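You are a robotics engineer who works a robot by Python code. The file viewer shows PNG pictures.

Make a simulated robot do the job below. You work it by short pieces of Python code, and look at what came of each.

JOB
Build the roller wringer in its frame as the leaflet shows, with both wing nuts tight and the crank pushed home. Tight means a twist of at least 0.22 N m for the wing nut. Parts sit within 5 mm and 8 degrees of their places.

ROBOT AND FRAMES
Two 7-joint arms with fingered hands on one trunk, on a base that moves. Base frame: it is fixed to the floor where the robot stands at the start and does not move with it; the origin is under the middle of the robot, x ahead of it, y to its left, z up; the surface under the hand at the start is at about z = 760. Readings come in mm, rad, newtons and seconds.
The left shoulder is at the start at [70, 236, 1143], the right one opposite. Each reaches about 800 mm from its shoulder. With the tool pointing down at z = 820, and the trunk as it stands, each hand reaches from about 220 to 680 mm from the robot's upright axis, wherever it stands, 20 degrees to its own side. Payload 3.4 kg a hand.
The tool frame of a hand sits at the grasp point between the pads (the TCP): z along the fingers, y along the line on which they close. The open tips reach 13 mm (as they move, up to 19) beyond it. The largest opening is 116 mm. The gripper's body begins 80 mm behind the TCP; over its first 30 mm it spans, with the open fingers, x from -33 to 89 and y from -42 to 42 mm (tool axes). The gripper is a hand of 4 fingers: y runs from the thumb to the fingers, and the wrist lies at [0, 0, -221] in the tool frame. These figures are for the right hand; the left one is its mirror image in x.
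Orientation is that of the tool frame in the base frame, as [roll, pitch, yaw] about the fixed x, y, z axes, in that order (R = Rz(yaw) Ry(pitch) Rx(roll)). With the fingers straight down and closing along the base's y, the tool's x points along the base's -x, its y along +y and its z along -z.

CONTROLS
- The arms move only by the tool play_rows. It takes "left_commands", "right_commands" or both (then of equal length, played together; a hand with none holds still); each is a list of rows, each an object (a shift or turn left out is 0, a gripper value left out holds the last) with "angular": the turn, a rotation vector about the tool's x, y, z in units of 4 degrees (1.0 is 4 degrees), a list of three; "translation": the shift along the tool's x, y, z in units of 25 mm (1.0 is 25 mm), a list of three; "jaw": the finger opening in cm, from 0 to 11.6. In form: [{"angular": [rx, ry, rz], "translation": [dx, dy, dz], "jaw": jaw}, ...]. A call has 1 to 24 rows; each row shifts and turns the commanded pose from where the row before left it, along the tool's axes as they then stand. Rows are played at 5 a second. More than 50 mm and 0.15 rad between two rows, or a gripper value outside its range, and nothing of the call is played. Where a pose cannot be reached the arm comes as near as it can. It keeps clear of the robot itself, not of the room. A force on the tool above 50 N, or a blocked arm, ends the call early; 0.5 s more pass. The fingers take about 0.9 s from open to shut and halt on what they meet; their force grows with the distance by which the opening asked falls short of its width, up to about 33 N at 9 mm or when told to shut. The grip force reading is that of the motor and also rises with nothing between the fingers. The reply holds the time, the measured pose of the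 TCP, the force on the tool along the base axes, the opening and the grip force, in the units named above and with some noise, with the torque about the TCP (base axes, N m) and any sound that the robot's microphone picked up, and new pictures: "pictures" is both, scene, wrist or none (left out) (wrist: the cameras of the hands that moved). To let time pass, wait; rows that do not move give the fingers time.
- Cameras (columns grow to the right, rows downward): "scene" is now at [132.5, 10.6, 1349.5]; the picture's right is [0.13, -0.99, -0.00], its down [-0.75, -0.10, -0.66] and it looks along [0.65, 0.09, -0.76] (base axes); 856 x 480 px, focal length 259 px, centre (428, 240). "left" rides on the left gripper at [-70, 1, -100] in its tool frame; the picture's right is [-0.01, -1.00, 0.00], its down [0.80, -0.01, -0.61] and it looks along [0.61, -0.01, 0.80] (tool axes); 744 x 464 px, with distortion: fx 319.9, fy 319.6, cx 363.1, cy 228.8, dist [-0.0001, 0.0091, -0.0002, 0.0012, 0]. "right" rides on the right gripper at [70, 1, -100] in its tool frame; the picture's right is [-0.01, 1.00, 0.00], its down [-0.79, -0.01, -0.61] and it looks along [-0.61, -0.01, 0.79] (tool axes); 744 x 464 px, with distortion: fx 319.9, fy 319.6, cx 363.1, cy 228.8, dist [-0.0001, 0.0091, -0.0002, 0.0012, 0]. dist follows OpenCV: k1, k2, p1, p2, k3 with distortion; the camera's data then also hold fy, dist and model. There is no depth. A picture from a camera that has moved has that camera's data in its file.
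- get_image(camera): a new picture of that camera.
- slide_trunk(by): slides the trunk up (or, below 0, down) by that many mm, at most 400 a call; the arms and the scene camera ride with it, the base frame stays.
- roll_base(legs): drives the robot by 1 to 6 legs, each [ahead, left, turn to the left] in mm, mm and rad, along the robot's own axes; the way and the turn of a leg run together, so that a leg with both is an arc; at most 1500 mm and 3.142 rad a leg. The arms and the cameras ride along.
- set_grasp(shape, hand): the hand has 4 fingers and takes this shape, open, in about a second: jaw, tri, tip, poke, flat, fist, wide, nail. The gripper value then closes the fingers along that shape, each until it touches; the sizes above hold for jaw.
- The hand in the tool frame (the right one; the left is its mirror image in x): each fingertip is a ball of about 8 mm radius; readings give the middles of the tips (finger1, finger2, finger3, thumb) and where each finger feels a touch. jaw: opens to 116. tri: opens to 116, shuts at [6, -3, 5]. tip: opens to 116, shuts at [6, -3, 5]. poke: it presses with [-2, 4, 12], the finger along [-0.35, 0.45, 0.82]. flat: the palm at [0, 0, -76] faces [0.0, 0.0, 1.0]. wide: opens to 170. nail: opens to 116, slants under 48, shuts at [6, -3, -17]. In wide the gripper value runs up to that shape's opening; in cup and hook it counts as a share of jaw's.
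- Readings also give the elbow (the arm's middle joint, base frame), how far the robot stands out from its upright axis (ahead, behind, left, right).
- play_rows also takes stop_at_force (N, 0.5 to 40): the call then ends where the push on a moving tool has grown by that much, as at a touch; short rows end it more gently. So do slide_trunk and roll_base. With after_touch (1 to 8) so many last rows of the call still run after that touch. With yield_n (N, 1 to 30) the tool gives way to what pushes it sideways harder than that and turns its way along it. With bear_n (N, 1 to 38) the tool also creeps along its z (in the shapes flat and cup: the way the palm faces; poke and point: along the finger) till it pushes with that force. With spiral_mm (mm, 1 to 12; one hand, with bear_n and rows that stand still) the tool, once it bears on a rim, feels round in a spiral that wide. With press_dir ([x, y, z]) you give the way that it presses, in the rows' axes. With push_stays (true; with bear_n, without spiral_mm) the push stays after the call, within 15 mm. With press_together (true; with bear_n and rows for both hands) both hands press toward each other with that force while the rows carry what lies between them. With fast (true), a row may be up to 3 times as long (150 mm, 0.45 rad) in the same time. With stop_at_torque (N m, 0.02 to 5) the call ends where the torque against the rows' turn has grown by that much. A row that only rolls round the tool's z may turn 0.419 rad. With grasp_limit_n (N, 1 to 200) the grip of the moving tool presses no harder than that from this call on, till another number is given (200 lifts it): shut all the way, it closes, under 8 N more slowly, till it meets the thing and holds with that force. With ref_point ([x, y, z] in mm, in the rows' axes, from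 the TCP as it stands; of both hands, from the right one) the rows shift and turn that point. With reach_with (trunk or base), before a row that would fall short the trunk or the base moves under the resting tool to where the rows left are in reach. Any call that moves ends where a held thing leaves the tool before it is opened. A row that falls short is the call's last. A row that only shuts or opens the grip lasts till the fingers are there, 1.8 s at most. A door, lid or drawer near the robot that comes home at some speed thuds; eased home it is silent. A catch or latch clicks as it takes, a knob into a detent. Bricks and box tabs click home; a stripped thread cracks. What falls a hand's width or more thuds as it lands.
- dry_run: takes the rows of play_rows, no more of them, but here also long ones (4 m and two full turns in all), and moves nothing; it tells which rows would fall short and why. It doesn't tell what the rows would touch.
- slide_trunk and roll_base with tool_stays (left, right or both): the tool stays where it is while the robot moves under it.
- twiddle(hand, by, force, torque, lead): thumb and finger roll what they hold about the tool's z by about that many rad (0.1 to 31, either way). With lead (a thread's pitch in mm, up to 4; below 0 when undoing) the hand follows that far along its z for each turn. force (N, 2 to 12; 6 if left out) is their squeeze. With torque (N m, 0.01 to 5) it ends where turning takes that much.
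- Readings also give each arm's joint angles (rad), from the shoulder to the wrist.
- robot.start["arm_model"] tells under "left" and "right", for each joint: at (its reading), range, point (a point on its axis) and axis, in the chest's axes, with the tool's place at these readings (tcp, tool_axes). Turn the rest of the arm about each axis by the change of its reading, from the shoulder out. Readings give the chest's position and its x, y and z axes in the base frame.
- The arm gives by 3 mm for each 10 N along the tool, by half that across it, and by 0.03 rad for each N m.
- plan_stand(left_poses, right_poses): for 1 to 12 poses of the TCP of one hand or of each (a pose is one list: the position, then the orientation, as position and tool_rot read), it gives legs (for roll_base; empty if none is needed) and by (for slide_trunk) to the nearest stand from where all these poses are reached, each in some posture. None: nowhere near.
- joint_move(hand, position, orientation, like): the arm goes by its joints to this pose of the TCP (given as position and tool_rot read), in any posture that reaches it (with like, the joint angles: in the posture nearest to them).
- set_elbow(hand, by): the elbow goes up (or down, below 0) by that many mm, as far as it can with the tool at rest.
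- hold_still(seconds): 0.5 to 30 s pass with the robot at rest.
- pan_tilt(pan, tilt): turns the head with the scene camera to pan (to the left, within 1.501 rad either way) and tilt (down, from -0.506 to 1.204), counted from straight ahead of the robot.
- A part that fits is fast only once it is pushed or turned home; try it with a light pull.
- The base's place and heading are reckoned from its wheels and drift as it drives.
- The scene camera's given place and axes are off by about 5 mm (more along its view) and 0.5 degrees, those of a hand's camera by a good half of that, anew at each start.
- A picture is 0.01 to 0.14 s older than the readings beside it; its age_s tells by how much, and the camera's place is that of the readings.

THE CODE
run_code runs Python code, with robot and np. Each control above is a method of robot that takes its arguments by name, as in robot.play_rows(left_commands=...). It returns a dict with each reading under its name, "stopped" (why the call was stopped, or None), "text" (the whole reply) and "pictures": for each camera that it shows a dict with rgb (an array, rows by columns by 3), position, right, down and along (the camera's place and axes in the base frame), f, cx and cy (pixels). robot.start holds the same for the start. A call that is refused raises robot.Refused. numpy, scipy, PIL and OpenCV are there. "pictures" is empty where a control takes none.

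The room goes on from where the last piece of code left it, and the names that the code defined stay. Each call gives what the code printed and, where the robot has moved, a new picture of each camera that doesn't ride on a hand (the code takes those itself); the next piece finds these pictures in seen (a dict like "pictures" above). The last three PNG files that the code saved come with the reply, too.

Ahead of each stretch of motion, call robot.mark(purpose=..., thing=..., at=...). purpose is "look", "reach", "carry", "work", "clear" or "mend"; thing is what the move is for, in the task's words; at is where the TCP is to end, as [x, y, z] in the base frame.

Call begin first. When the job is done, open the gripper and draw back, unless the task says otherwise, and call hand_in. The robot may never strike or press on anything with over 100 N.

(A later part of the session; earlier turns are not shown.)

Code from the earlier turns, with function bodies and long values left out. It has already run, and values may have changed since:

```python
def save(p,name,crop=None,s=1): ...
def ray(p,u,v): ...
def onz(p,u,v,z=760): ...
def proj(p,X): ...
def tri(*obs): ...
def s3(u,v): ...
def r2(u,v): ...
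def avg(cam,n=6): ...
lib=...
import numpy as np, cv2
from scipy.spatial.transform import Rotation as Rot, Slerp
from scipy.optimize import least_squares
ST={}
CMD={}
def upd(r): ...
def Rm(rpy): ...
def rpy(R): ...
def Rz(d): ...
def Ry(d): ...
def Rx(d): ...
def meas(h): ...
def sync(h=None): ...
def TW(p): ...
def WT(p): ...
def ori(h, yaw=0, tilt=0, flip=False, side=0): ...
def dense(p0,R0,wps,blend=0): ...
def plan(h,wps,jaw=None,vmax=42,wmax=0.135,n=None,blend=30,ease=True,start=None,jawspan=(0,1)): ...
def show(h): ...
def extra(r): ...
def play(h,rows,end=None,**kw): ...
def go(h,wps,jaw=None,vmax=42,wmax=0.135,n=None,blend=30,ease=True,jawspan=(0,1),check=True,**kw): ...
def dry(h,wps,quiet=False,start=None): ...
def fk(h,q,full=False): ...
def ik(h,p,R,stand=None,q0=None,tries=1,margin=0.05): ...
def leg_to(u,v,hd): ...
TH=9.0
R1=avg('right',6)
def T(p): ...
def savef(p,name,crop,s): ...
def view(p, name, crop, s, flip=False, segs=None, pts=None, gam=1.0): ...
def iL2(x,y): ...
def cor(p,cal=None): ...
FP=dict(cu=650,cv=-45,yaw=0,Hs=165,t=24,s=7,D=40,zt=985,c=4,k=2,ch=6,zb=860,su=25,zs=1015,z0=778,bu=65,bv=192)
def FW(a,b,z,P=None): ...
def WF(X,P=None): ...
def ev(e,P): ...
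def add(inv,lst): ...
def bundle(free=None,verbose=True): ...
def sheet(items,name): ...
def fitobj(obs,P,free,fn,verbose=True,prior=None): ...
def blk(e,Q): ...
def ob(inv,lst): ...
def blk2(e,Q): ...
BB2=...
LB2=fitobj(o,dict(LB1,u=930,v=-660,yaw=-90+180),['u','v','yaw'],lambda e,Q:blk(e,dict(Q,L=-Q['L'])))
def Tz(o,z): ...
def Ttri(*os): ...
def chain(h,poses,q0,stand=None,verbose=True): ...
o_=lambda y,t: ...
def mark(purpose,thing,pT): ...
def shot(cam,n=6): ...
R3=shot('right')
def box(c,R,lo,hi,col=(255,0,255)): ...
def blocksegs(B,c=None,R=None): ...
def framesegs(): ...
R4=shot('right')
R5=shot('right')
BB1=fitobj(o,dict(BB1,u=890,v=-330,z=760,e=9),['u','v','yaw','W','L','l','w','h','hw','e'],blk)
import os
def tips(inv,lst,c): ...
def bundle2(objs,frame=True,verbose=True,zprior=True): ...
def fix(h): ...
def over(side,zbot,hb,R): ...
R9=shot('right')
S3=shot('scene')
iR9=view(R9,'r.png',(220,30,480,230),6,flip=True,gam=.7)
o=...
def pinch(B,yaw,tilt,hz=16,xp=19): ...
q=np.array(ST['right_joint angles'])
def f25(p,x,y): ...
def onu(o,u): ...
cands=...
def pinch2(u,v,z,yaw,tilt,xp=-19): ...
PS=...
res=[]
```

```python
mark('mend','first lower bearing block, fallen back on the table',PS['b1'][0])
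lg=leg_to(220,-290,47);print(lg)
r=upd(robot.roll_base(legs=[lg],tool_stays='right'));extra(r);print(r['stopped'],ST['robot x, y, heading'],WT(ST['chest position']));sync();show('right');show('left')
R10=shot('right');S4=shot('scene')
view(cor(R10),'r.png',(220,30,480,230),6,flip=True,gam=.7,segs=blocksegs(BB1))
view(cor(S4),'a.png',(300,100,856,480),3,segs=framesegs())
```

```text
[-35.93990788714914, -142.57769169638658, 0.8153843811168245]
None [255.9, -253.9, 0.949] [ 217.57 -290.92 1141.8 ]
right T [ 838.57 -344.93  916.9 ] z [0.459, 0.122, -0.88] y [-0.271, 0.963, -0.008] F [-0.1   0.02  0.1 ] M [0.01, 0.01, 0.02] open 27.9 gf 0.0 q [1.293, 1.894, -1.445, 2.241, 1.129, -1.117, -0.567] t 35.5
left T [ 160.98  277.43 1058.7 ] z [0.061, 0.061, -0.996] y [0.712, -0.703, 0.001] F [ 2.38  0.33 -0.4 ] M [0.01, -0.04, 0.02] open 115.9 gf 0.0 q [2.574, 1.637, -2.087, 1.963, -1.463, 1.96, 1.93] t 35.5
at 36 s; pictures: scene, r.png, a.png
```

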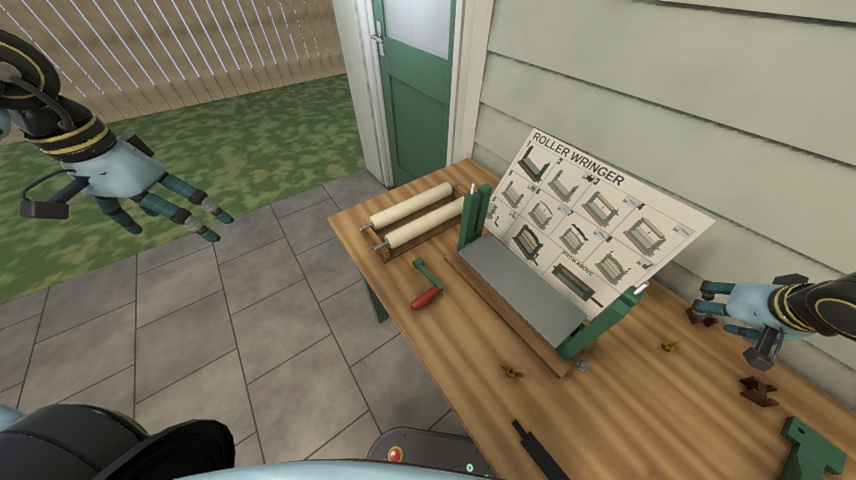

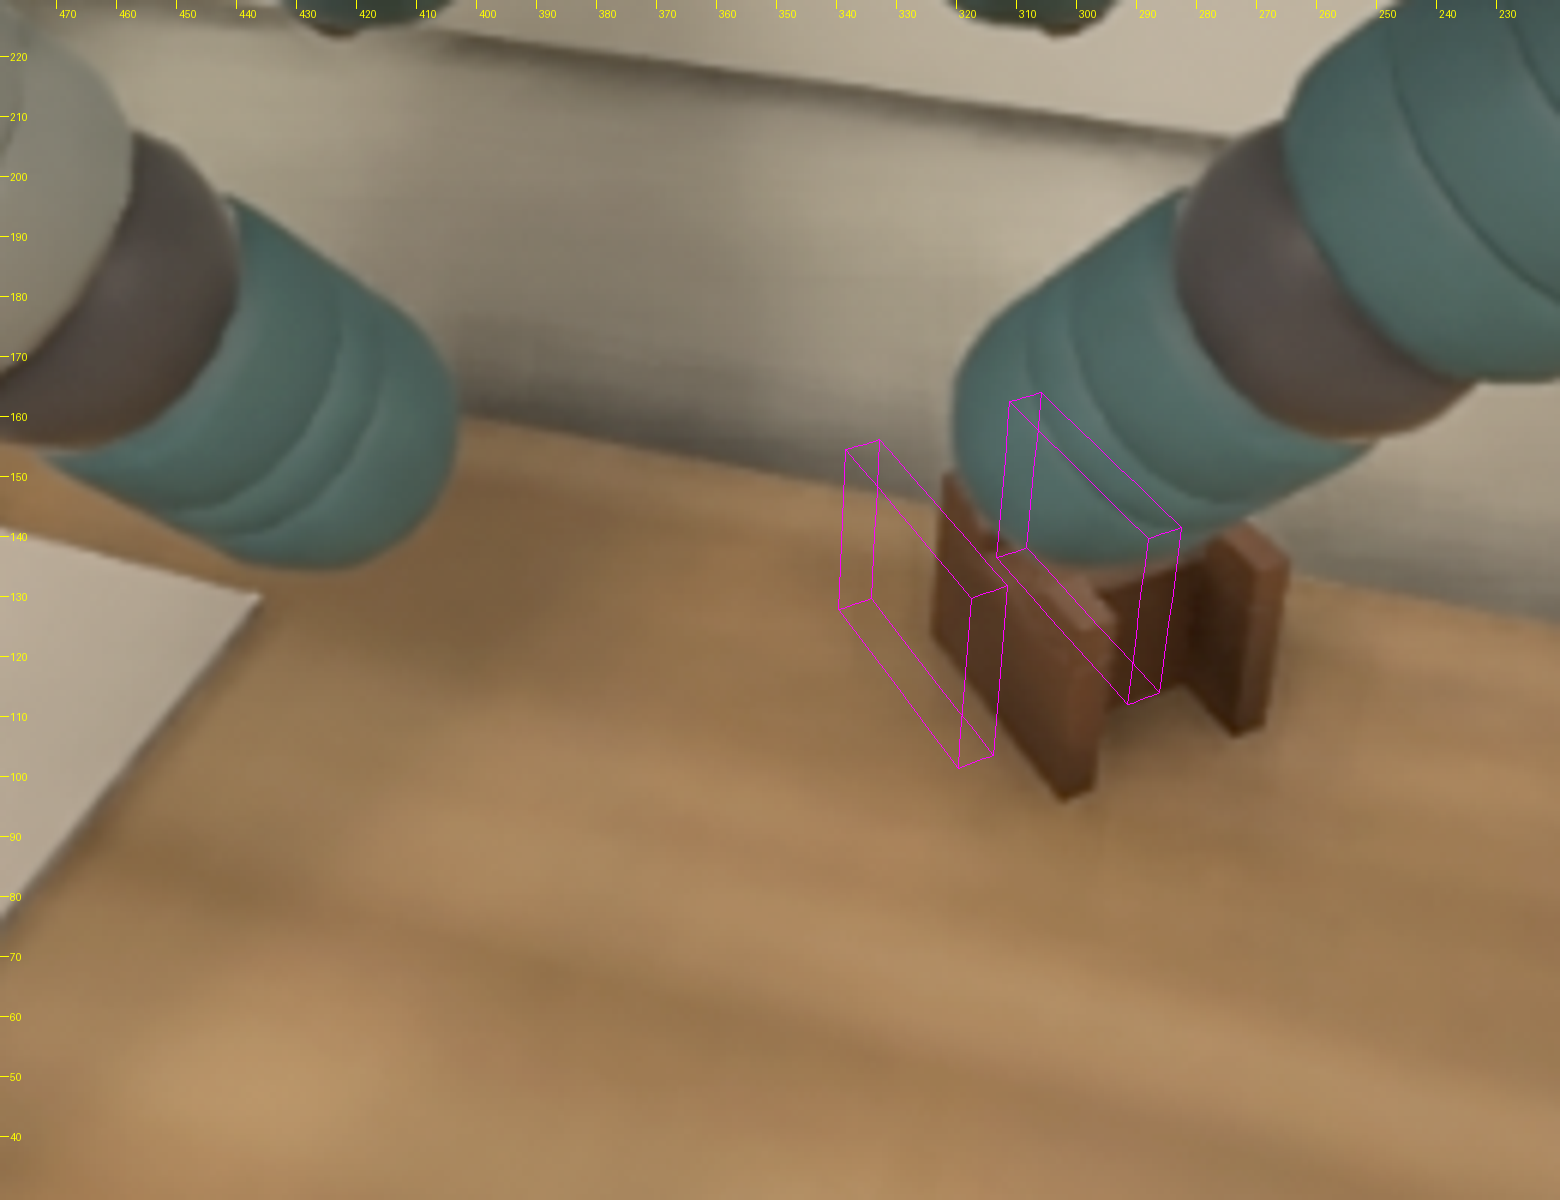

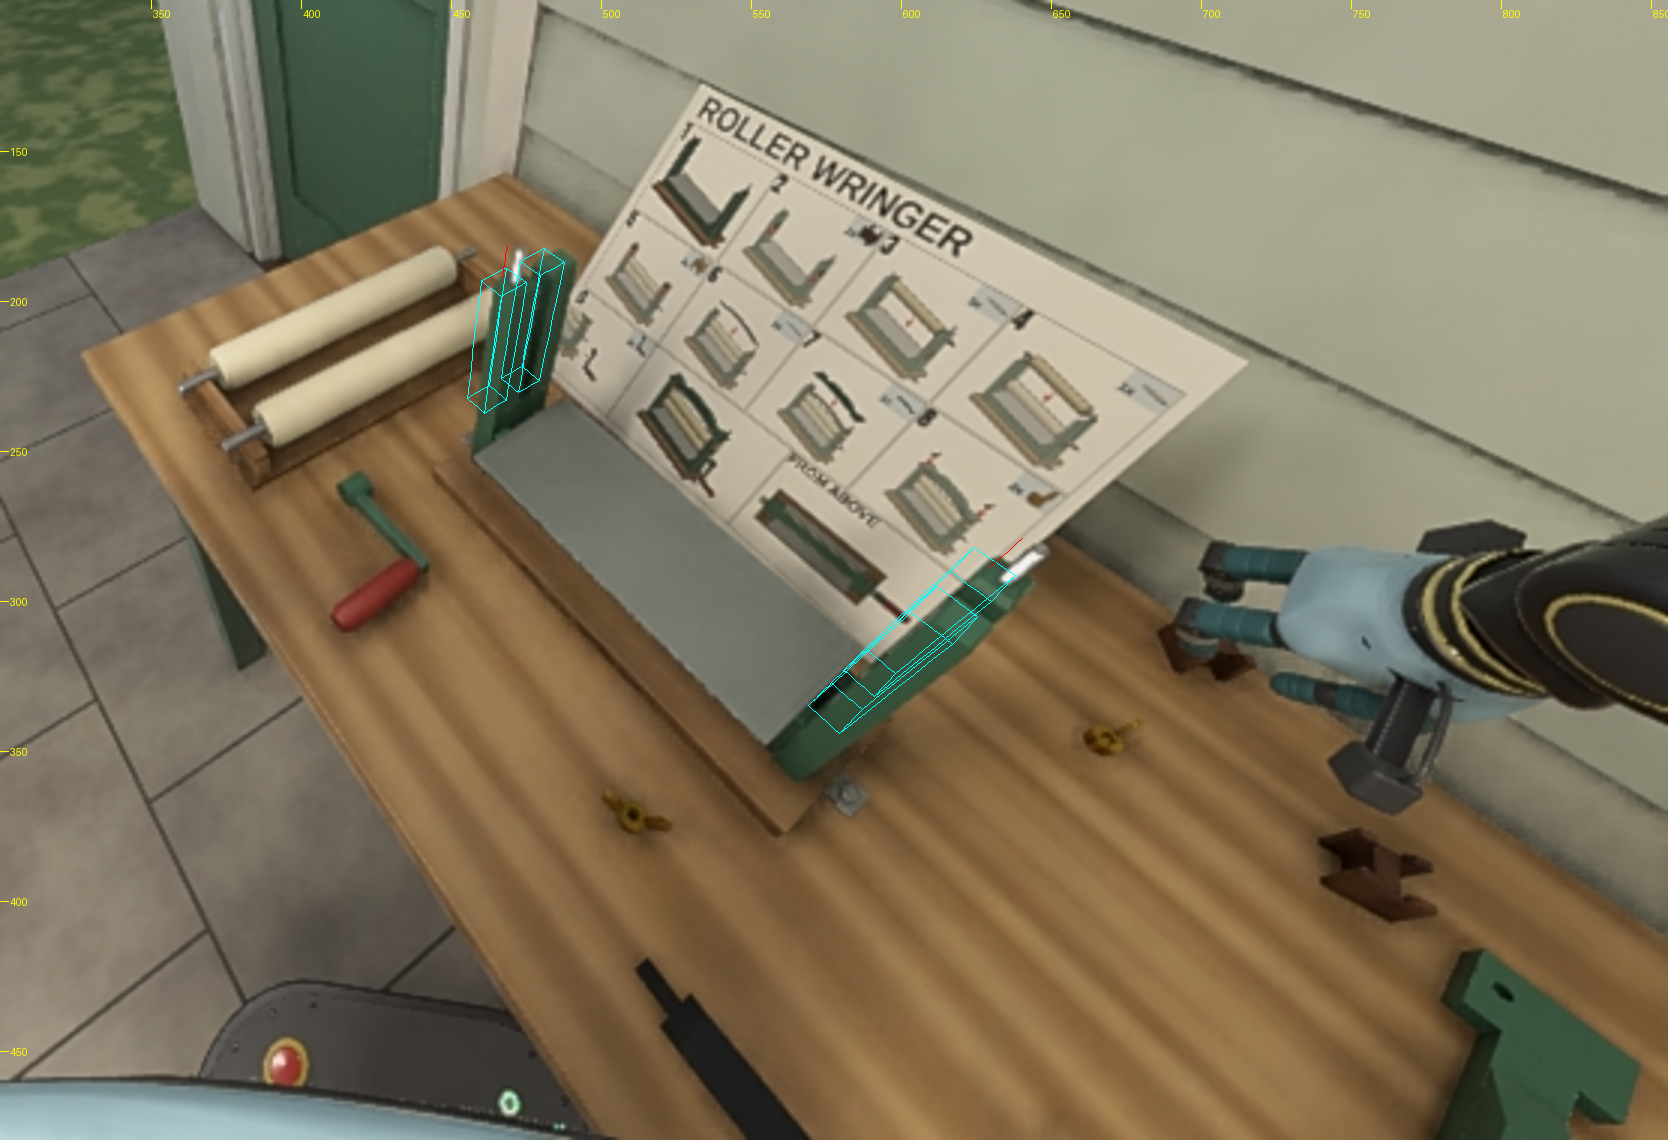

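```python
GG={'R':np.eye(3),'t':np.zeros(3)}
def meas(h): return GG['R']@np.array(ST[h+'_position'],float)+GG['t'],GG['R']@Rm(ST[h+'_tool_rot'])
def toW(p,G=None):
    G=G or GG;q=dict(p);raw=p.get('raw',p)
    q['raw']={k:np.array(raw[k]) for k in('position','right','down','along')}
    q['position']=G['R']@q['raw']['position']+G['t']
    for k in('right','down','along'): q[k]=G['R']@q['raw'][k]
    return q
def shot(cam,n=6):
    p=toW(avg(cam,n));p['cam']=cam
    if cam!='scene': p['tcp']=meas(cam)
    return p
def odo(X): return GG['R'].T@(np.array(X)-GG['t'])
def mark(purpose,thing,pT): robot.mark(purpose=purpose,thing=thing,at=[float(x) for x in odo(TW(pT))])
def chest(): return GG['R']@np.array(ST['chest position'])+GG['t'],GG['R']@np.array(ST['chest axes']).T
src=lib[lib.index('def ik('):lib.index('def leg_to')].replace("c=np.array(ST['chest position']);C=np.array(ST['chest axes']).T","c,C=chest()");exec(src)
def standT():
    c,C=chest();return WT(c),np.degrees(np.arctan2(C[1,0],C[0,0]))-TH
def leg_to(u,v,hd):
    c,h0=standT(); d=Rz(-h0)@(np.array([u,v,c[2]])-c); a=np.radians(hd-h0)
    M=np.eye(2) if abs(a)<1e-4 else np.array([[np.sin(a),-(1-np.cos(a))],[1-np.cos(a),np.sin(a)]])/a
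    s=np.linalg.solve(M,d[:2]); return [float(s[0]),float(s[1]),float(a)]
def register(obs,pics,zs=1.0):
    # obs: (picture,u,v,world point,sigma)
    c0=np.array(ST['chest position'])
    def mk(x):
        R=Rz(x[3]);return {'R':R,'t':c0+x[:3]-R@c0}
    def f(x):
        G=mk(x);r=[x[2]/zs]
        for p,u,v,X,sg in obs: r+=list((proj(cor(toW(p,G)),X)[0]-[u,v])/sg)
        return np.array(r)
    a0=np.degrees(np.arctan2(GG['R'][1,0],GG['R'][0,0]))
    s=least_squares(f,np.r_[GG['R']@c0+GG['t']-c0,a0],loss='soft_l1',f_scale=1.5)
    old={h:(odo(CMD[h][0]),GG['R'].T@CMD[h][1]) for h in CMD}
    GG.update(mk(s.x));print('G',s.x,'res',np.round(s.fun[1:].reshape(-1,2)*np.array([o[4] for o in obs])[:,None],1).tolist())
    for h in CMD: CMD[h]=(GG['R']@old[h][0]+GG['t'],GG['R']@old[h][1])
    for p in pics: p.update(toW(p))
    print('stand',standT())
iR10=view(R10,'_t.png',(220,30,480,230),6,flip=True);os.remove('_t.png')
iS4=sheet([(S4,(440,175,505,275),9,dict(gam=.7)),(S4,(545,270,660,390),7.5,dict(gam=.7)),(S4,(730,365,790,415),8,dict(gam=.6))],'a.png')
```

```text
at 36 s; pictures: a.png
```

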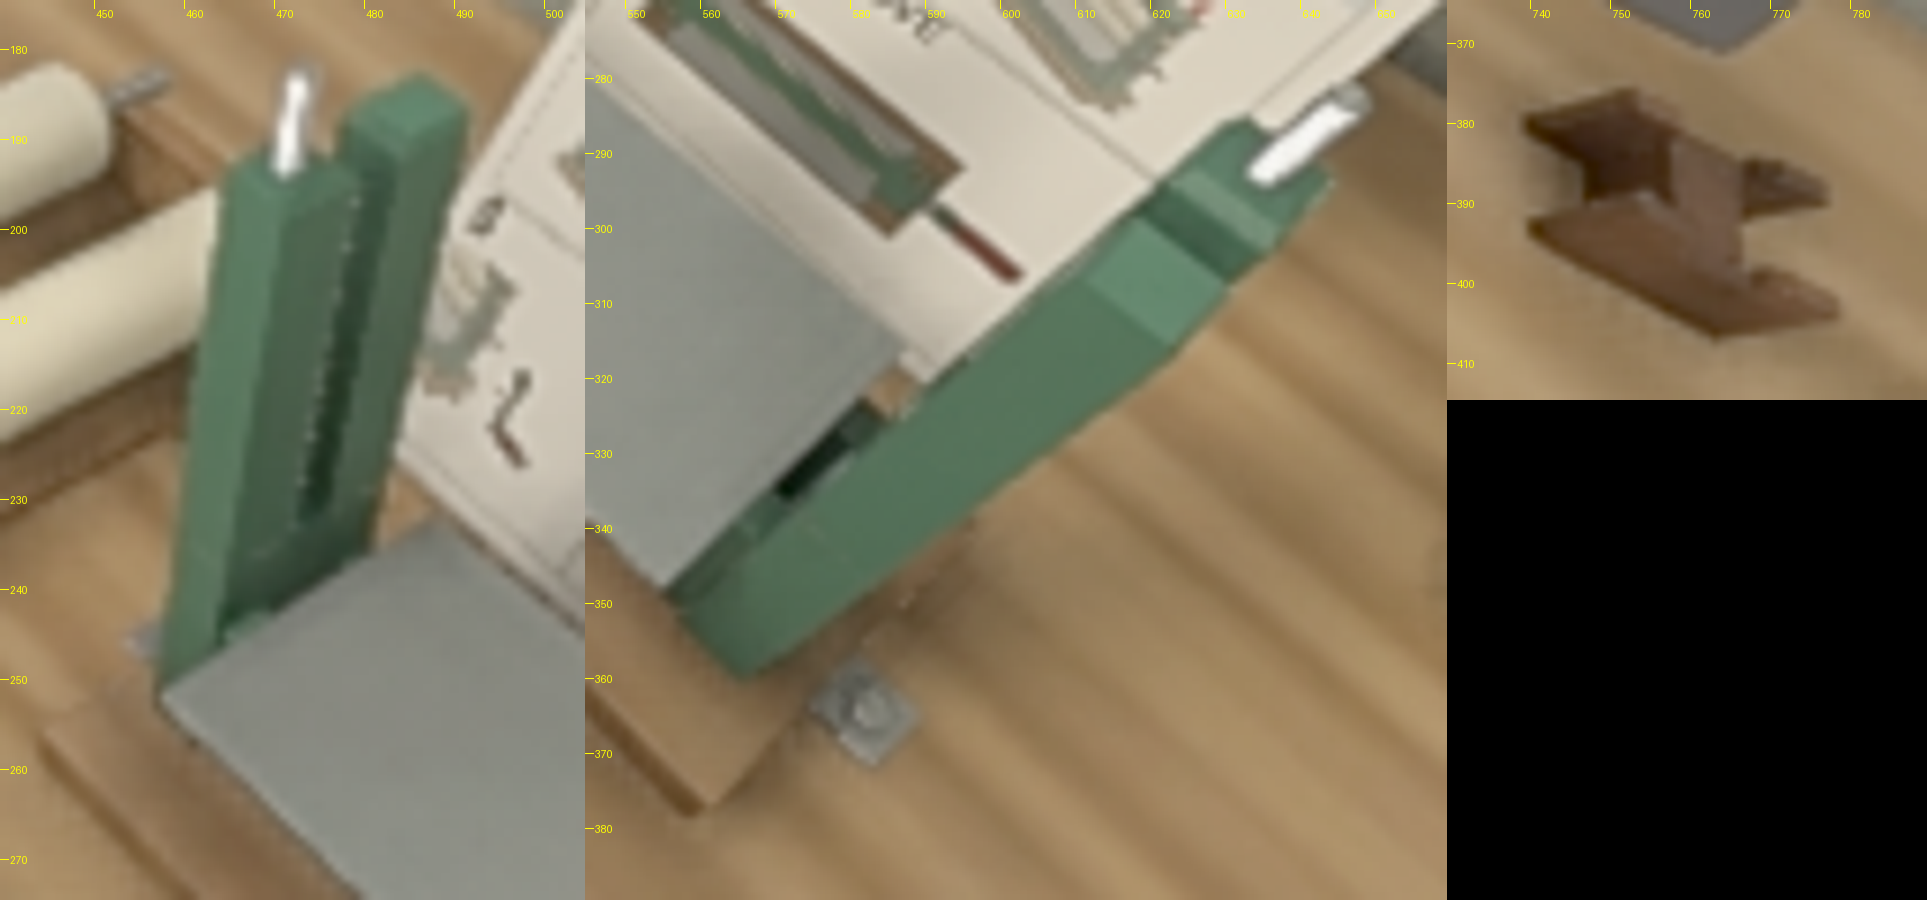

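```python
def fo(inv,lst,sg=0.7): return [inv(x,y)+(ev(e,FP),sg) for x,y,e in lst]
def po(inv,lst,sg=0.7): return [inv(x,y)+(X,sg) for x,y,X in lst]
TRAY={'FR':TW([593.2,-196.5,836.9]),'FL':TW([596.5,94.3,836.6]),'BL':TW([699.4,91.8,848.1])}
ob_=fo(iS4,[(300,72,'-su,Hs,zs'),(1353,100,'su,-Hs,zs'),(1083,280,'-D,Ri-k,zt'),(1176,343,'-D,Ro+k,zt'),(1137,222,'-s-c,Ri-k,zt'),(1226,287,'-s-c,Ro+k,zt'),(1245,117,'D,Ri-k,zt'),(1334,180,'D,Ro+k,zt'),(745,680,'-D,Ro,z0'),(707,810,'-bu,-bv,z0'),(692,820,'-bu,-bv,760'),(420,72,'D,Lo-k,zt')])
ob_+=po(iS4,[(160,697,TRAY['FL']),(445,522,TRAY['BL']),(665,590,TRAY['FR'])])
ob_+=po(iR10,[(1064,802,blk('-W,L,0',BB1)),(1235,738,blk('-W,-l,0',BB1)),(1264,726,blk('-W,-L,0',BB1)),(931,636,blk('W,L,0',BB1)),(1291,557,blk('-W,-L,h',BB1)),(262,597,TW(Tz(iR9(277,602),762)))],1.5)
register(ob_,[S4,R10])
show('right')
```

```text
G [ 0.64 -0.31  0.53  1.14] res [[1.1, -0.1], [-0.2, 0.3], [0.4, -0.2], [-0.4, 0.5], [0.7, 0.1], [0.4, 0.2], [0.6, -0.0], [0.2, -0.4], [-0.6, 0.8], [0.2, -0.5], [-1.6, 0.6], [1.0, -0.4], [0.4, -0.4], [-0.4, -1.2], [-0.3, 0.3], [1.2, -0.1], [1.2, -0.3], [0.6, -0.3], [0.2, -0.1], [0.6, -0.6], [1.0, 0.3]]
stand (array([ 218.15, -291.33, 1142.33]), np.float64(46.61586384634536))
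right T [ 840.1  -332.92  917.43] z [0.457, 0.131, -0.88] y [-0.29, 0.957, -0.008] F [-0.1   0.02  0.1 ] M [0.01, 0.01, 0.02] open 27.9 gf 0.0 q [1.293, 1.894, -1.445, 2.241, 1.129, -1.117, -0.567] t 35.5
at 36 s; pictures: none, as the robot has not moved
```

```python
TILT=10
g,Rg=pinch2(BB1['u'],BB1['v'],777.5,BB1['yaw'],TILT);ax=WT(Rg[:,2])
r=go('right',[(TW(g-ax*95+[-8,0,0]),Rg),(TW(g-ax*32),Rg)],jaw=4.8,vmax=35)
R11=shot('right')
def tippts(p): return [p['tcp'][0]+p['tcp'][1]@np.array(t) for t in ST[p['cam']+'_fingertips']]
iR11=view(cor(R11),'r.png',(220,100,510,320),5,flip=True,segs=blocksegs(BB1),gam=.7,pts=tippts(R11))
```

```text
> right joints allow a turn about the tool's z of: [4.538, -1.396]
right T [ 943.79 -373.06  809.93] z [0.135, 0.112, -0.985] y [-0.64, 0.768, -0.0] F [-0.02 -0.1  -0.1 ] M [0.01, -0.03, 0.0] open 47.7 gf 0.1 q [1.154, 1.48, -1.478, 1.33, 1.621, -1.072, -1.613] t 38.3
at 38 s; pictures: scene, r.png
```

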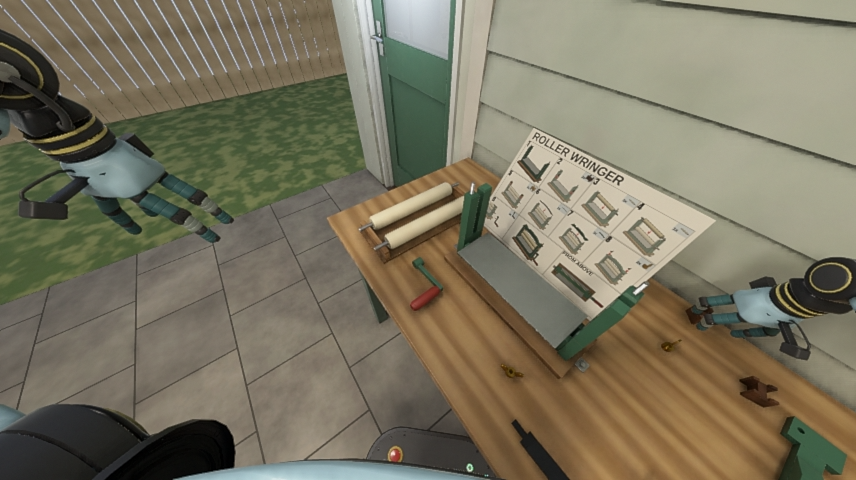

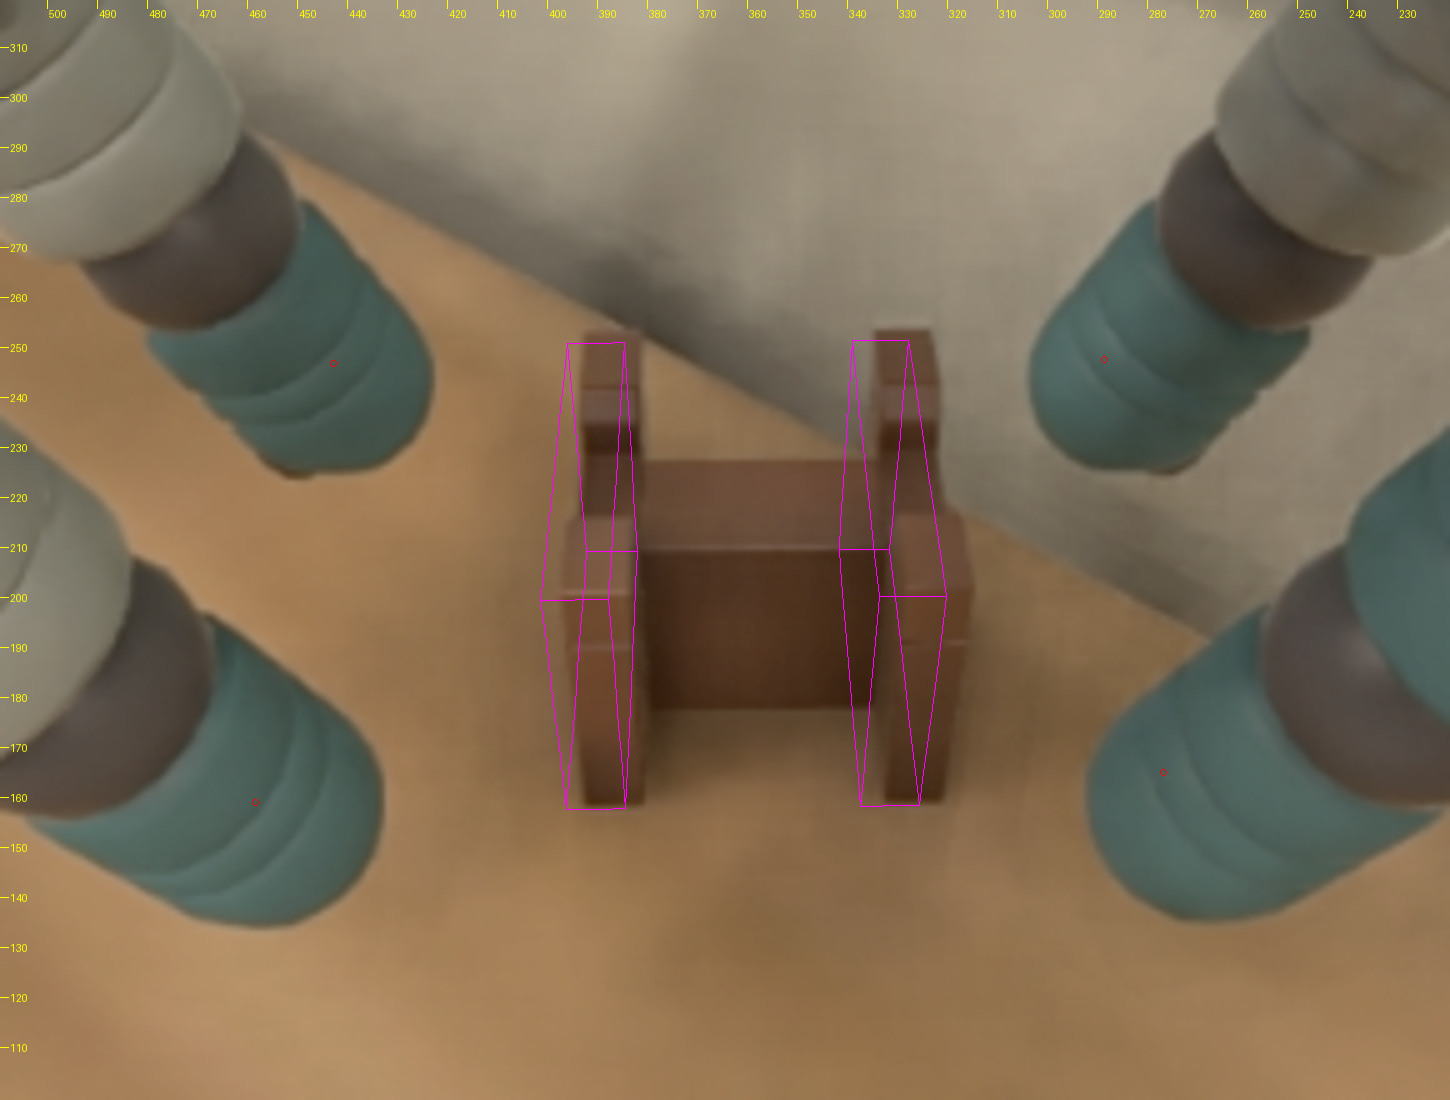

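```python
def unc(inv,raw):  # clicks made on a view of cor(raw) belong to the raw picture
    return lambda x,y:(raw,)+inv(x,y)[1:]
i_=unc(iR11,R11)
o=ob(i_,[(583,805,'-W,L,0'),(644,805,'-W,l,0'),(885,803,'-W,-l,0'),(944,802,'-W,-L,0'),(561,593,'-W,L,h'),(974,587,'-W,-L,h'),(584,331,'W,L,h'),(642,331,'W,l,h'),(874,329,'W,-l,h'),(931,329,'W,-L,h')])
fitobj(o,BB1,['u','v','yaw','z'],blk)
g,Rg=pinch2(BB1['u'],BB1['v'],777.8,BB1['yaw'],TILT)
r=go('right',[(TW(g)+fix('right'),Rg)],vmax=13)
r=upd(robot.play_rows(right_commands=[{'jaw':2.7},{},{}],grasp_limit_n=20));extra(r);show('right');print(ST['right_fingertips'])
R12=shot('right')
iR12=view(cor(R12),'r.png',(220,100,510,320),5,flip=True,segs=blocksegs(BB1),gam=.7)
```

```text
{'u': 965.63, 'v': -359.81, 'z': 763.18, 'yaw': 39.9, 'W': 17.6, 'L': 17.4, 'l': 11.6, 'w': 6.3, 'h': 30.6, 'hw': 23.25, 'e': 8.61} rms 0.14 max 0.29
  > right joints allow a turn about the tool's z of: [4.538, -1.222]
right T [ 950.88 -373.64  778.93] z [0.133, 0.112, -0.985] y [-0.639, 0.769, 0.002] F [ 0.58 -0.19  0.  ] M [0.0, 0.02, -0.04] open 47.7 gf 0.1 q [1.101, 1.412, -1.496, 1.229, 1.653, -1.004, -1.656] t 39.6
  > right_touch: [-, [-18.5, 18.3, 6.8], [-17.9, -17.9, 5.2], -]
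  > right joints allow a turn about the tool's z of: [4.538, -1.222]
right T [ 950.71 -373.41  779.33] z [0.137, 0.114, -0.984] y [-0.639, 0.769, 0.001] F [-0.02 -0.1   1.  ] M [0.0, 0.02, -0.01] open 26.6 gf 0.0 q [1.101, 1.412, -1.496, 1.23, 1.651, -1.002, -1.655] t 41.4
[[19.1, 21.2, 5.2], [-19.3, 23.8, 6.0], [-18.8, -24.3, 4.6], [18.8, -21.3, 4.9]]
at 41 s; pictures: scene, r.png
```

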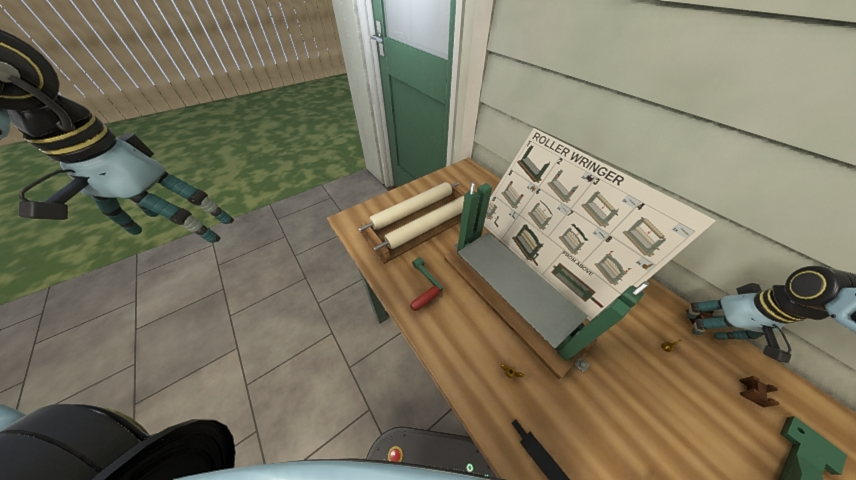

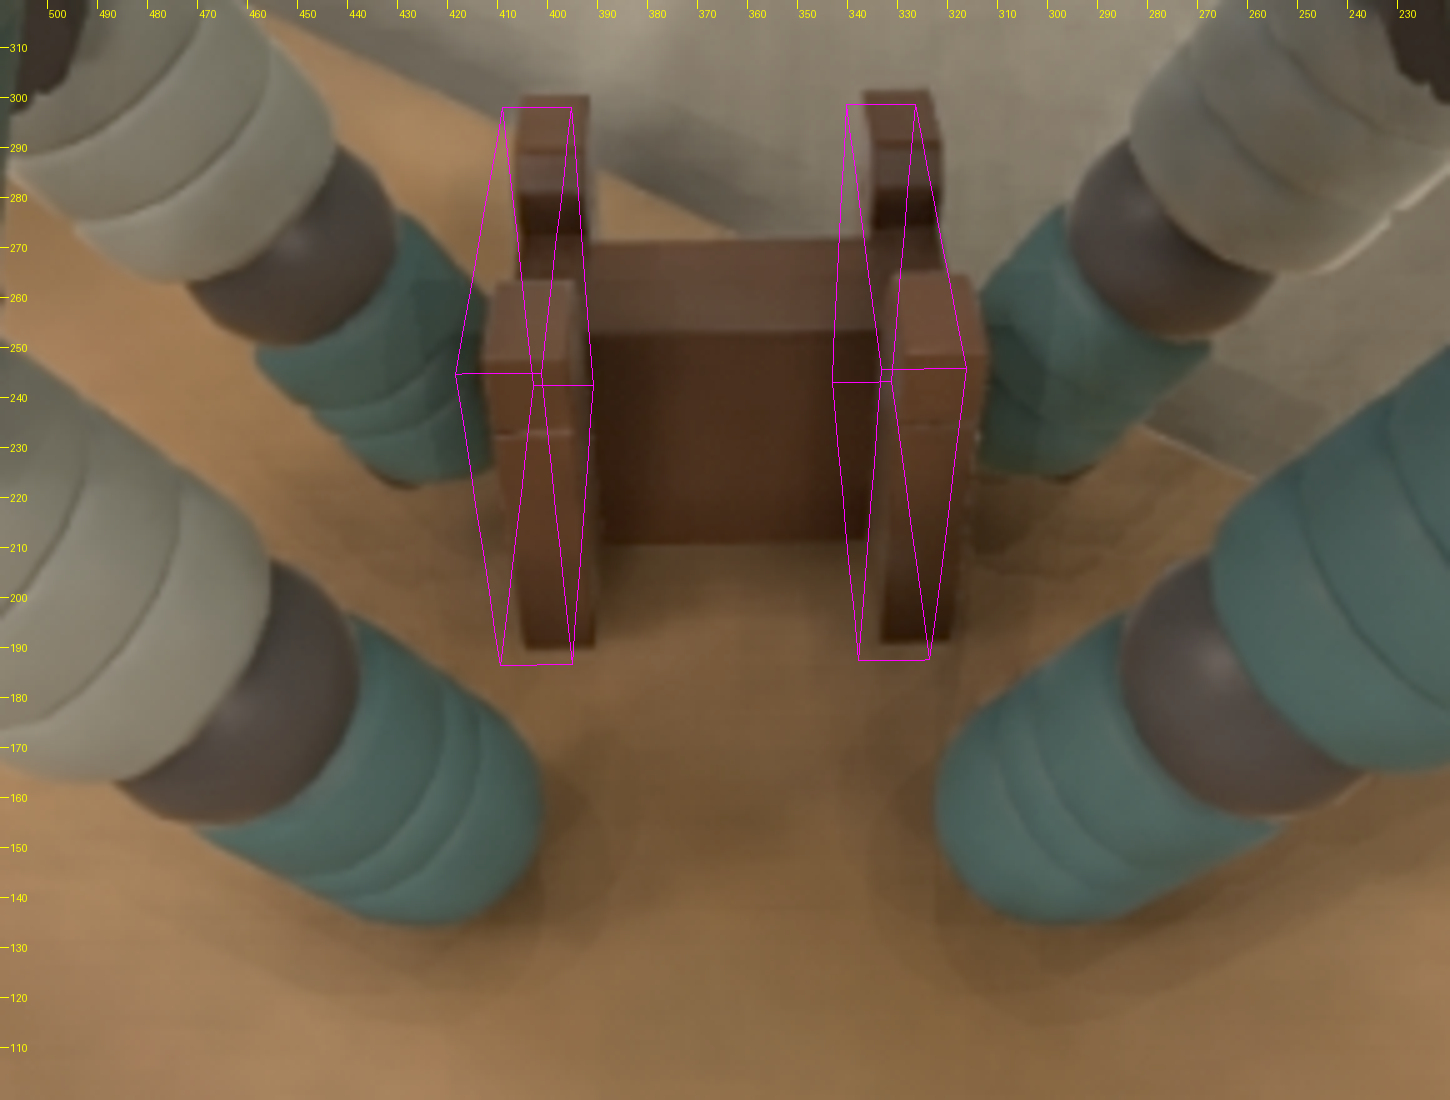

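```python
mark('carry','first lower bearing block to the right slot',PS['RSl'][0])
p,R=CMD['right']
r=go('right',[(p+TW([-4,0,20]),R)],vmax=9)
print(ST['right_fingertips'])
R13=shot('right')
iR13=view(R13,'r.png',(220,100,510,320),5,flip=True,gam=.7)
```

```text
> right_touch: [-, [-18.9, 17.4, 5.4], [-18.4, -16.7, 5.1], -]
  > right joints allow a turn about the tool's z of: [4.538, -1.396]
right T [ 948.2  -373.27  798.73] z [0.135, 0.113, -0.984] y [-0.639, 0.769, 0.001] F [ 0.38 -0.77 -0.5 ] M [-0.0, -0.02, 0.02] open 27.7 gf 0.1 q [1.124, 1.452, -1.471, 1.288, 1.628, -1.047, -1.63] t 42.8
[[19.1, 21.2, 5.2], [-19.4, 23.9, 6.1], [-19.7, -23.5, 4.4], [18.8, -21.3, 4.9]]
at 43 s; pictures: scene, r.png
```

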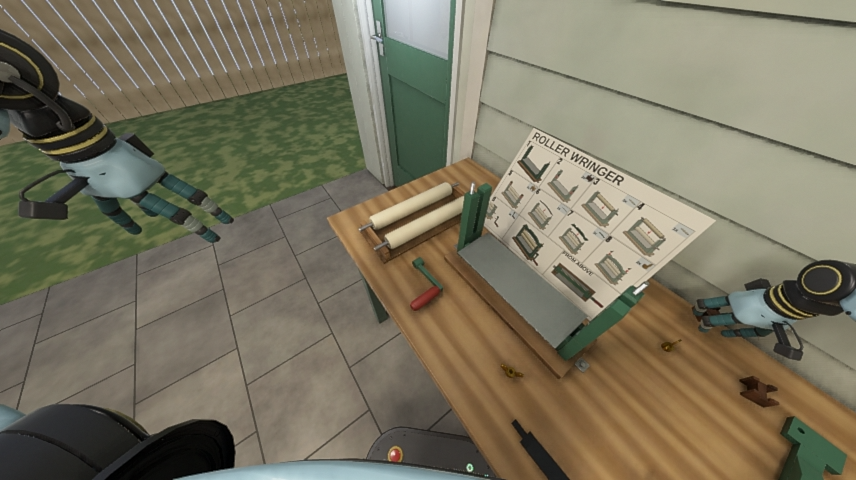

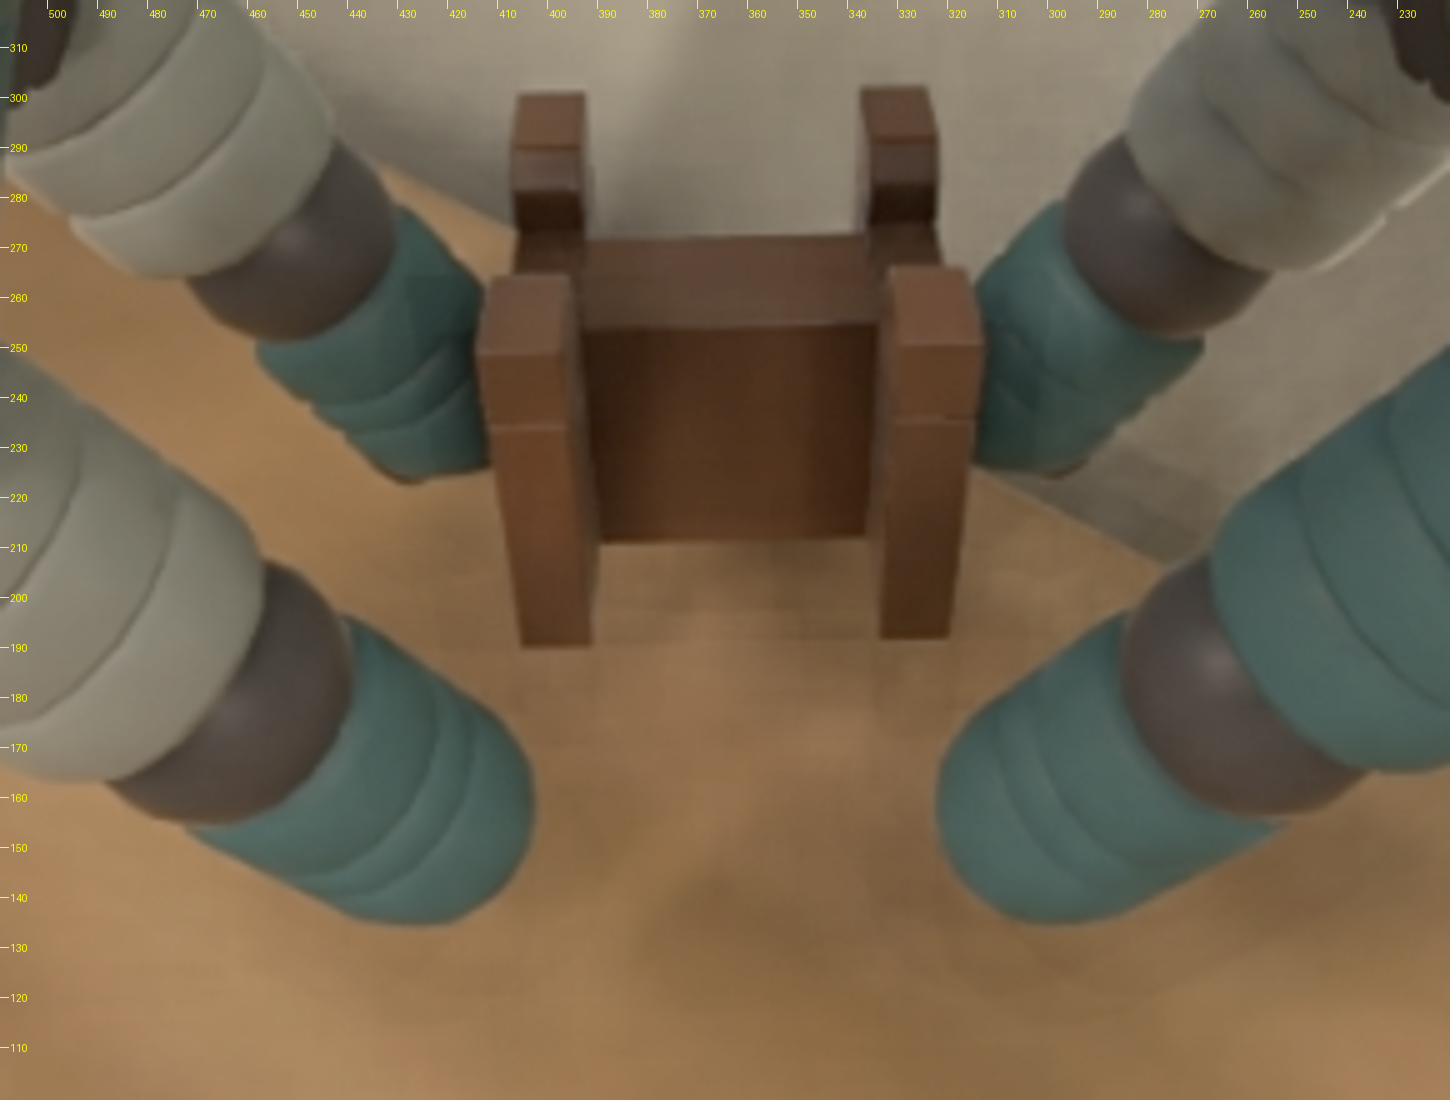

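```python
def inhand(pic,obs,dims,c0,Rb0,evalfn=None,verbose=True):
    pt,Rt=pic['tcp'];pc=cor(pic)
    L=np.array([eval(e,{},dict(dims)) for *_,e in obs],float);uv=np.array([o[1:3] for o in obs])
    def f(x):
        Rb=Rb0@Rot.from_rotvec(np.radians(x[3:])).as_matrix()
        return np.r_[(proj(pc,pt+(Rt@(x[:3]+L@Rb.T).T).T)-uv).ravel(),x[3:]/20]
    s=least_squares(f,np.r_[c0,0,0,0],loss='soft_l1')
    if verbose: print('in hand',s.x,'rms',np.sqrt((s.fun**2).mean()))
    return s.x[:3],Rb0@Rot.from_rotvec(np.radians(s.x[3:])).as_matrix()
o=ob(iR13,[(521,648,'-W,L,0'),(593,646,'-W,l,0'),(879,639,'-W,-l,0'),(948,638,'-W,-L,0'),(476,352,'-W,L,h'),(566,351,'-W,l,h'),(894,345,'-W,-l,h'),(985,343,'-W,-L,h'),(517,94,'W,L,h'),(585,92,'W,l,h'),(861,88,'W,-l,h'),(927,87,'W,-L,h'),(599,544,'-w,l,0'),(866,537,'-w,-l,0')])
Rb0=o_(0,TILT).T@Rz(TH)
hb,Rhb=inhand(R13,o,BB1,np.array([-16,0,21.]),Rb0)
Rs=Rz(TH+FP['yaw'])@Rhb.T
tg=over(-1,1030,hb,Rs);print(WT(tg),WT(Rs[:,2]))
p,R=CMD['right']
wps=[(p+TW([-25,0,70]),R),(TW([760,-340,1030]),o_(12,10)),(tg+TW([5,-55,8]),Rs),(tg,Rs)]
dry('right',wps)
```

```text
in hand [-16.4    0.34  19.68  -0.62   0.32   0.52] rms 0.3235043856930731
[ 634.17 -215.43 1046.42] [ 0.18  0.01 -0.98]
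14 every row is in reach
right fingertips at the last pose, as now bent (base frame): [[640.0, -104.0, 1037.0], [677.0, -97.0, 1044.0], [682.0, -143.0, 1044.0], [645.0, -146.0, 1037.0]]
at 43 s; pictures: scene
```

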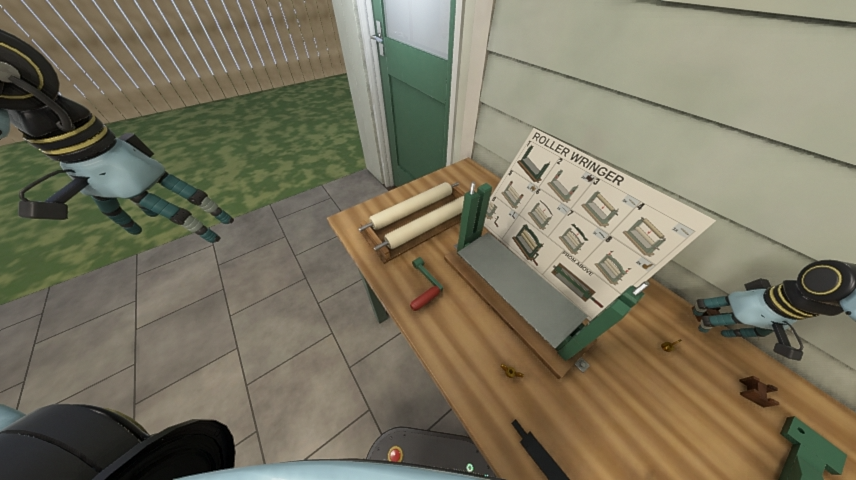

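```python
r=go('right',wps+[(over(-1,1012,hb,Rs),Rs)],blend=22,vmax=32)
R14=shot('right')
def held(pic,dims): 
    p,R=pic['tcp'];return blocksegs(dims,p+R@hb,R@Rhb)
iR14=view(cor(R14),'r.png',(240,60,490,320),5.5,flip=True,segs=held(R14,BB1)+framesegs(),gam=.7)
iR14=view(R14,'a.png',(240,60,490,320),5.5,flip=True,gam=.7)
```

```text
> right_touch: [-, [-19.3, 18.2, 4.8], [-19.4, -16.6, 5.2], -]
  > right joints allow a turn about the tool's z of: [2.443, -3.316]
right T [ 631.34 -215.18 1028.83] z [0.18, 0.007, -0.984] y [0.018, 1.0, 0.01] F [ 0.24  0.27 -0.3 ] M [-0.02, 0.01, 0.02] open 27.1 gf 0.1 q [1.475, 1.216, -1.052, 2.412, 1.698, -1.948, 0.436] t 47.8
at 48 s; pictures: scene, r.png, a.png
```

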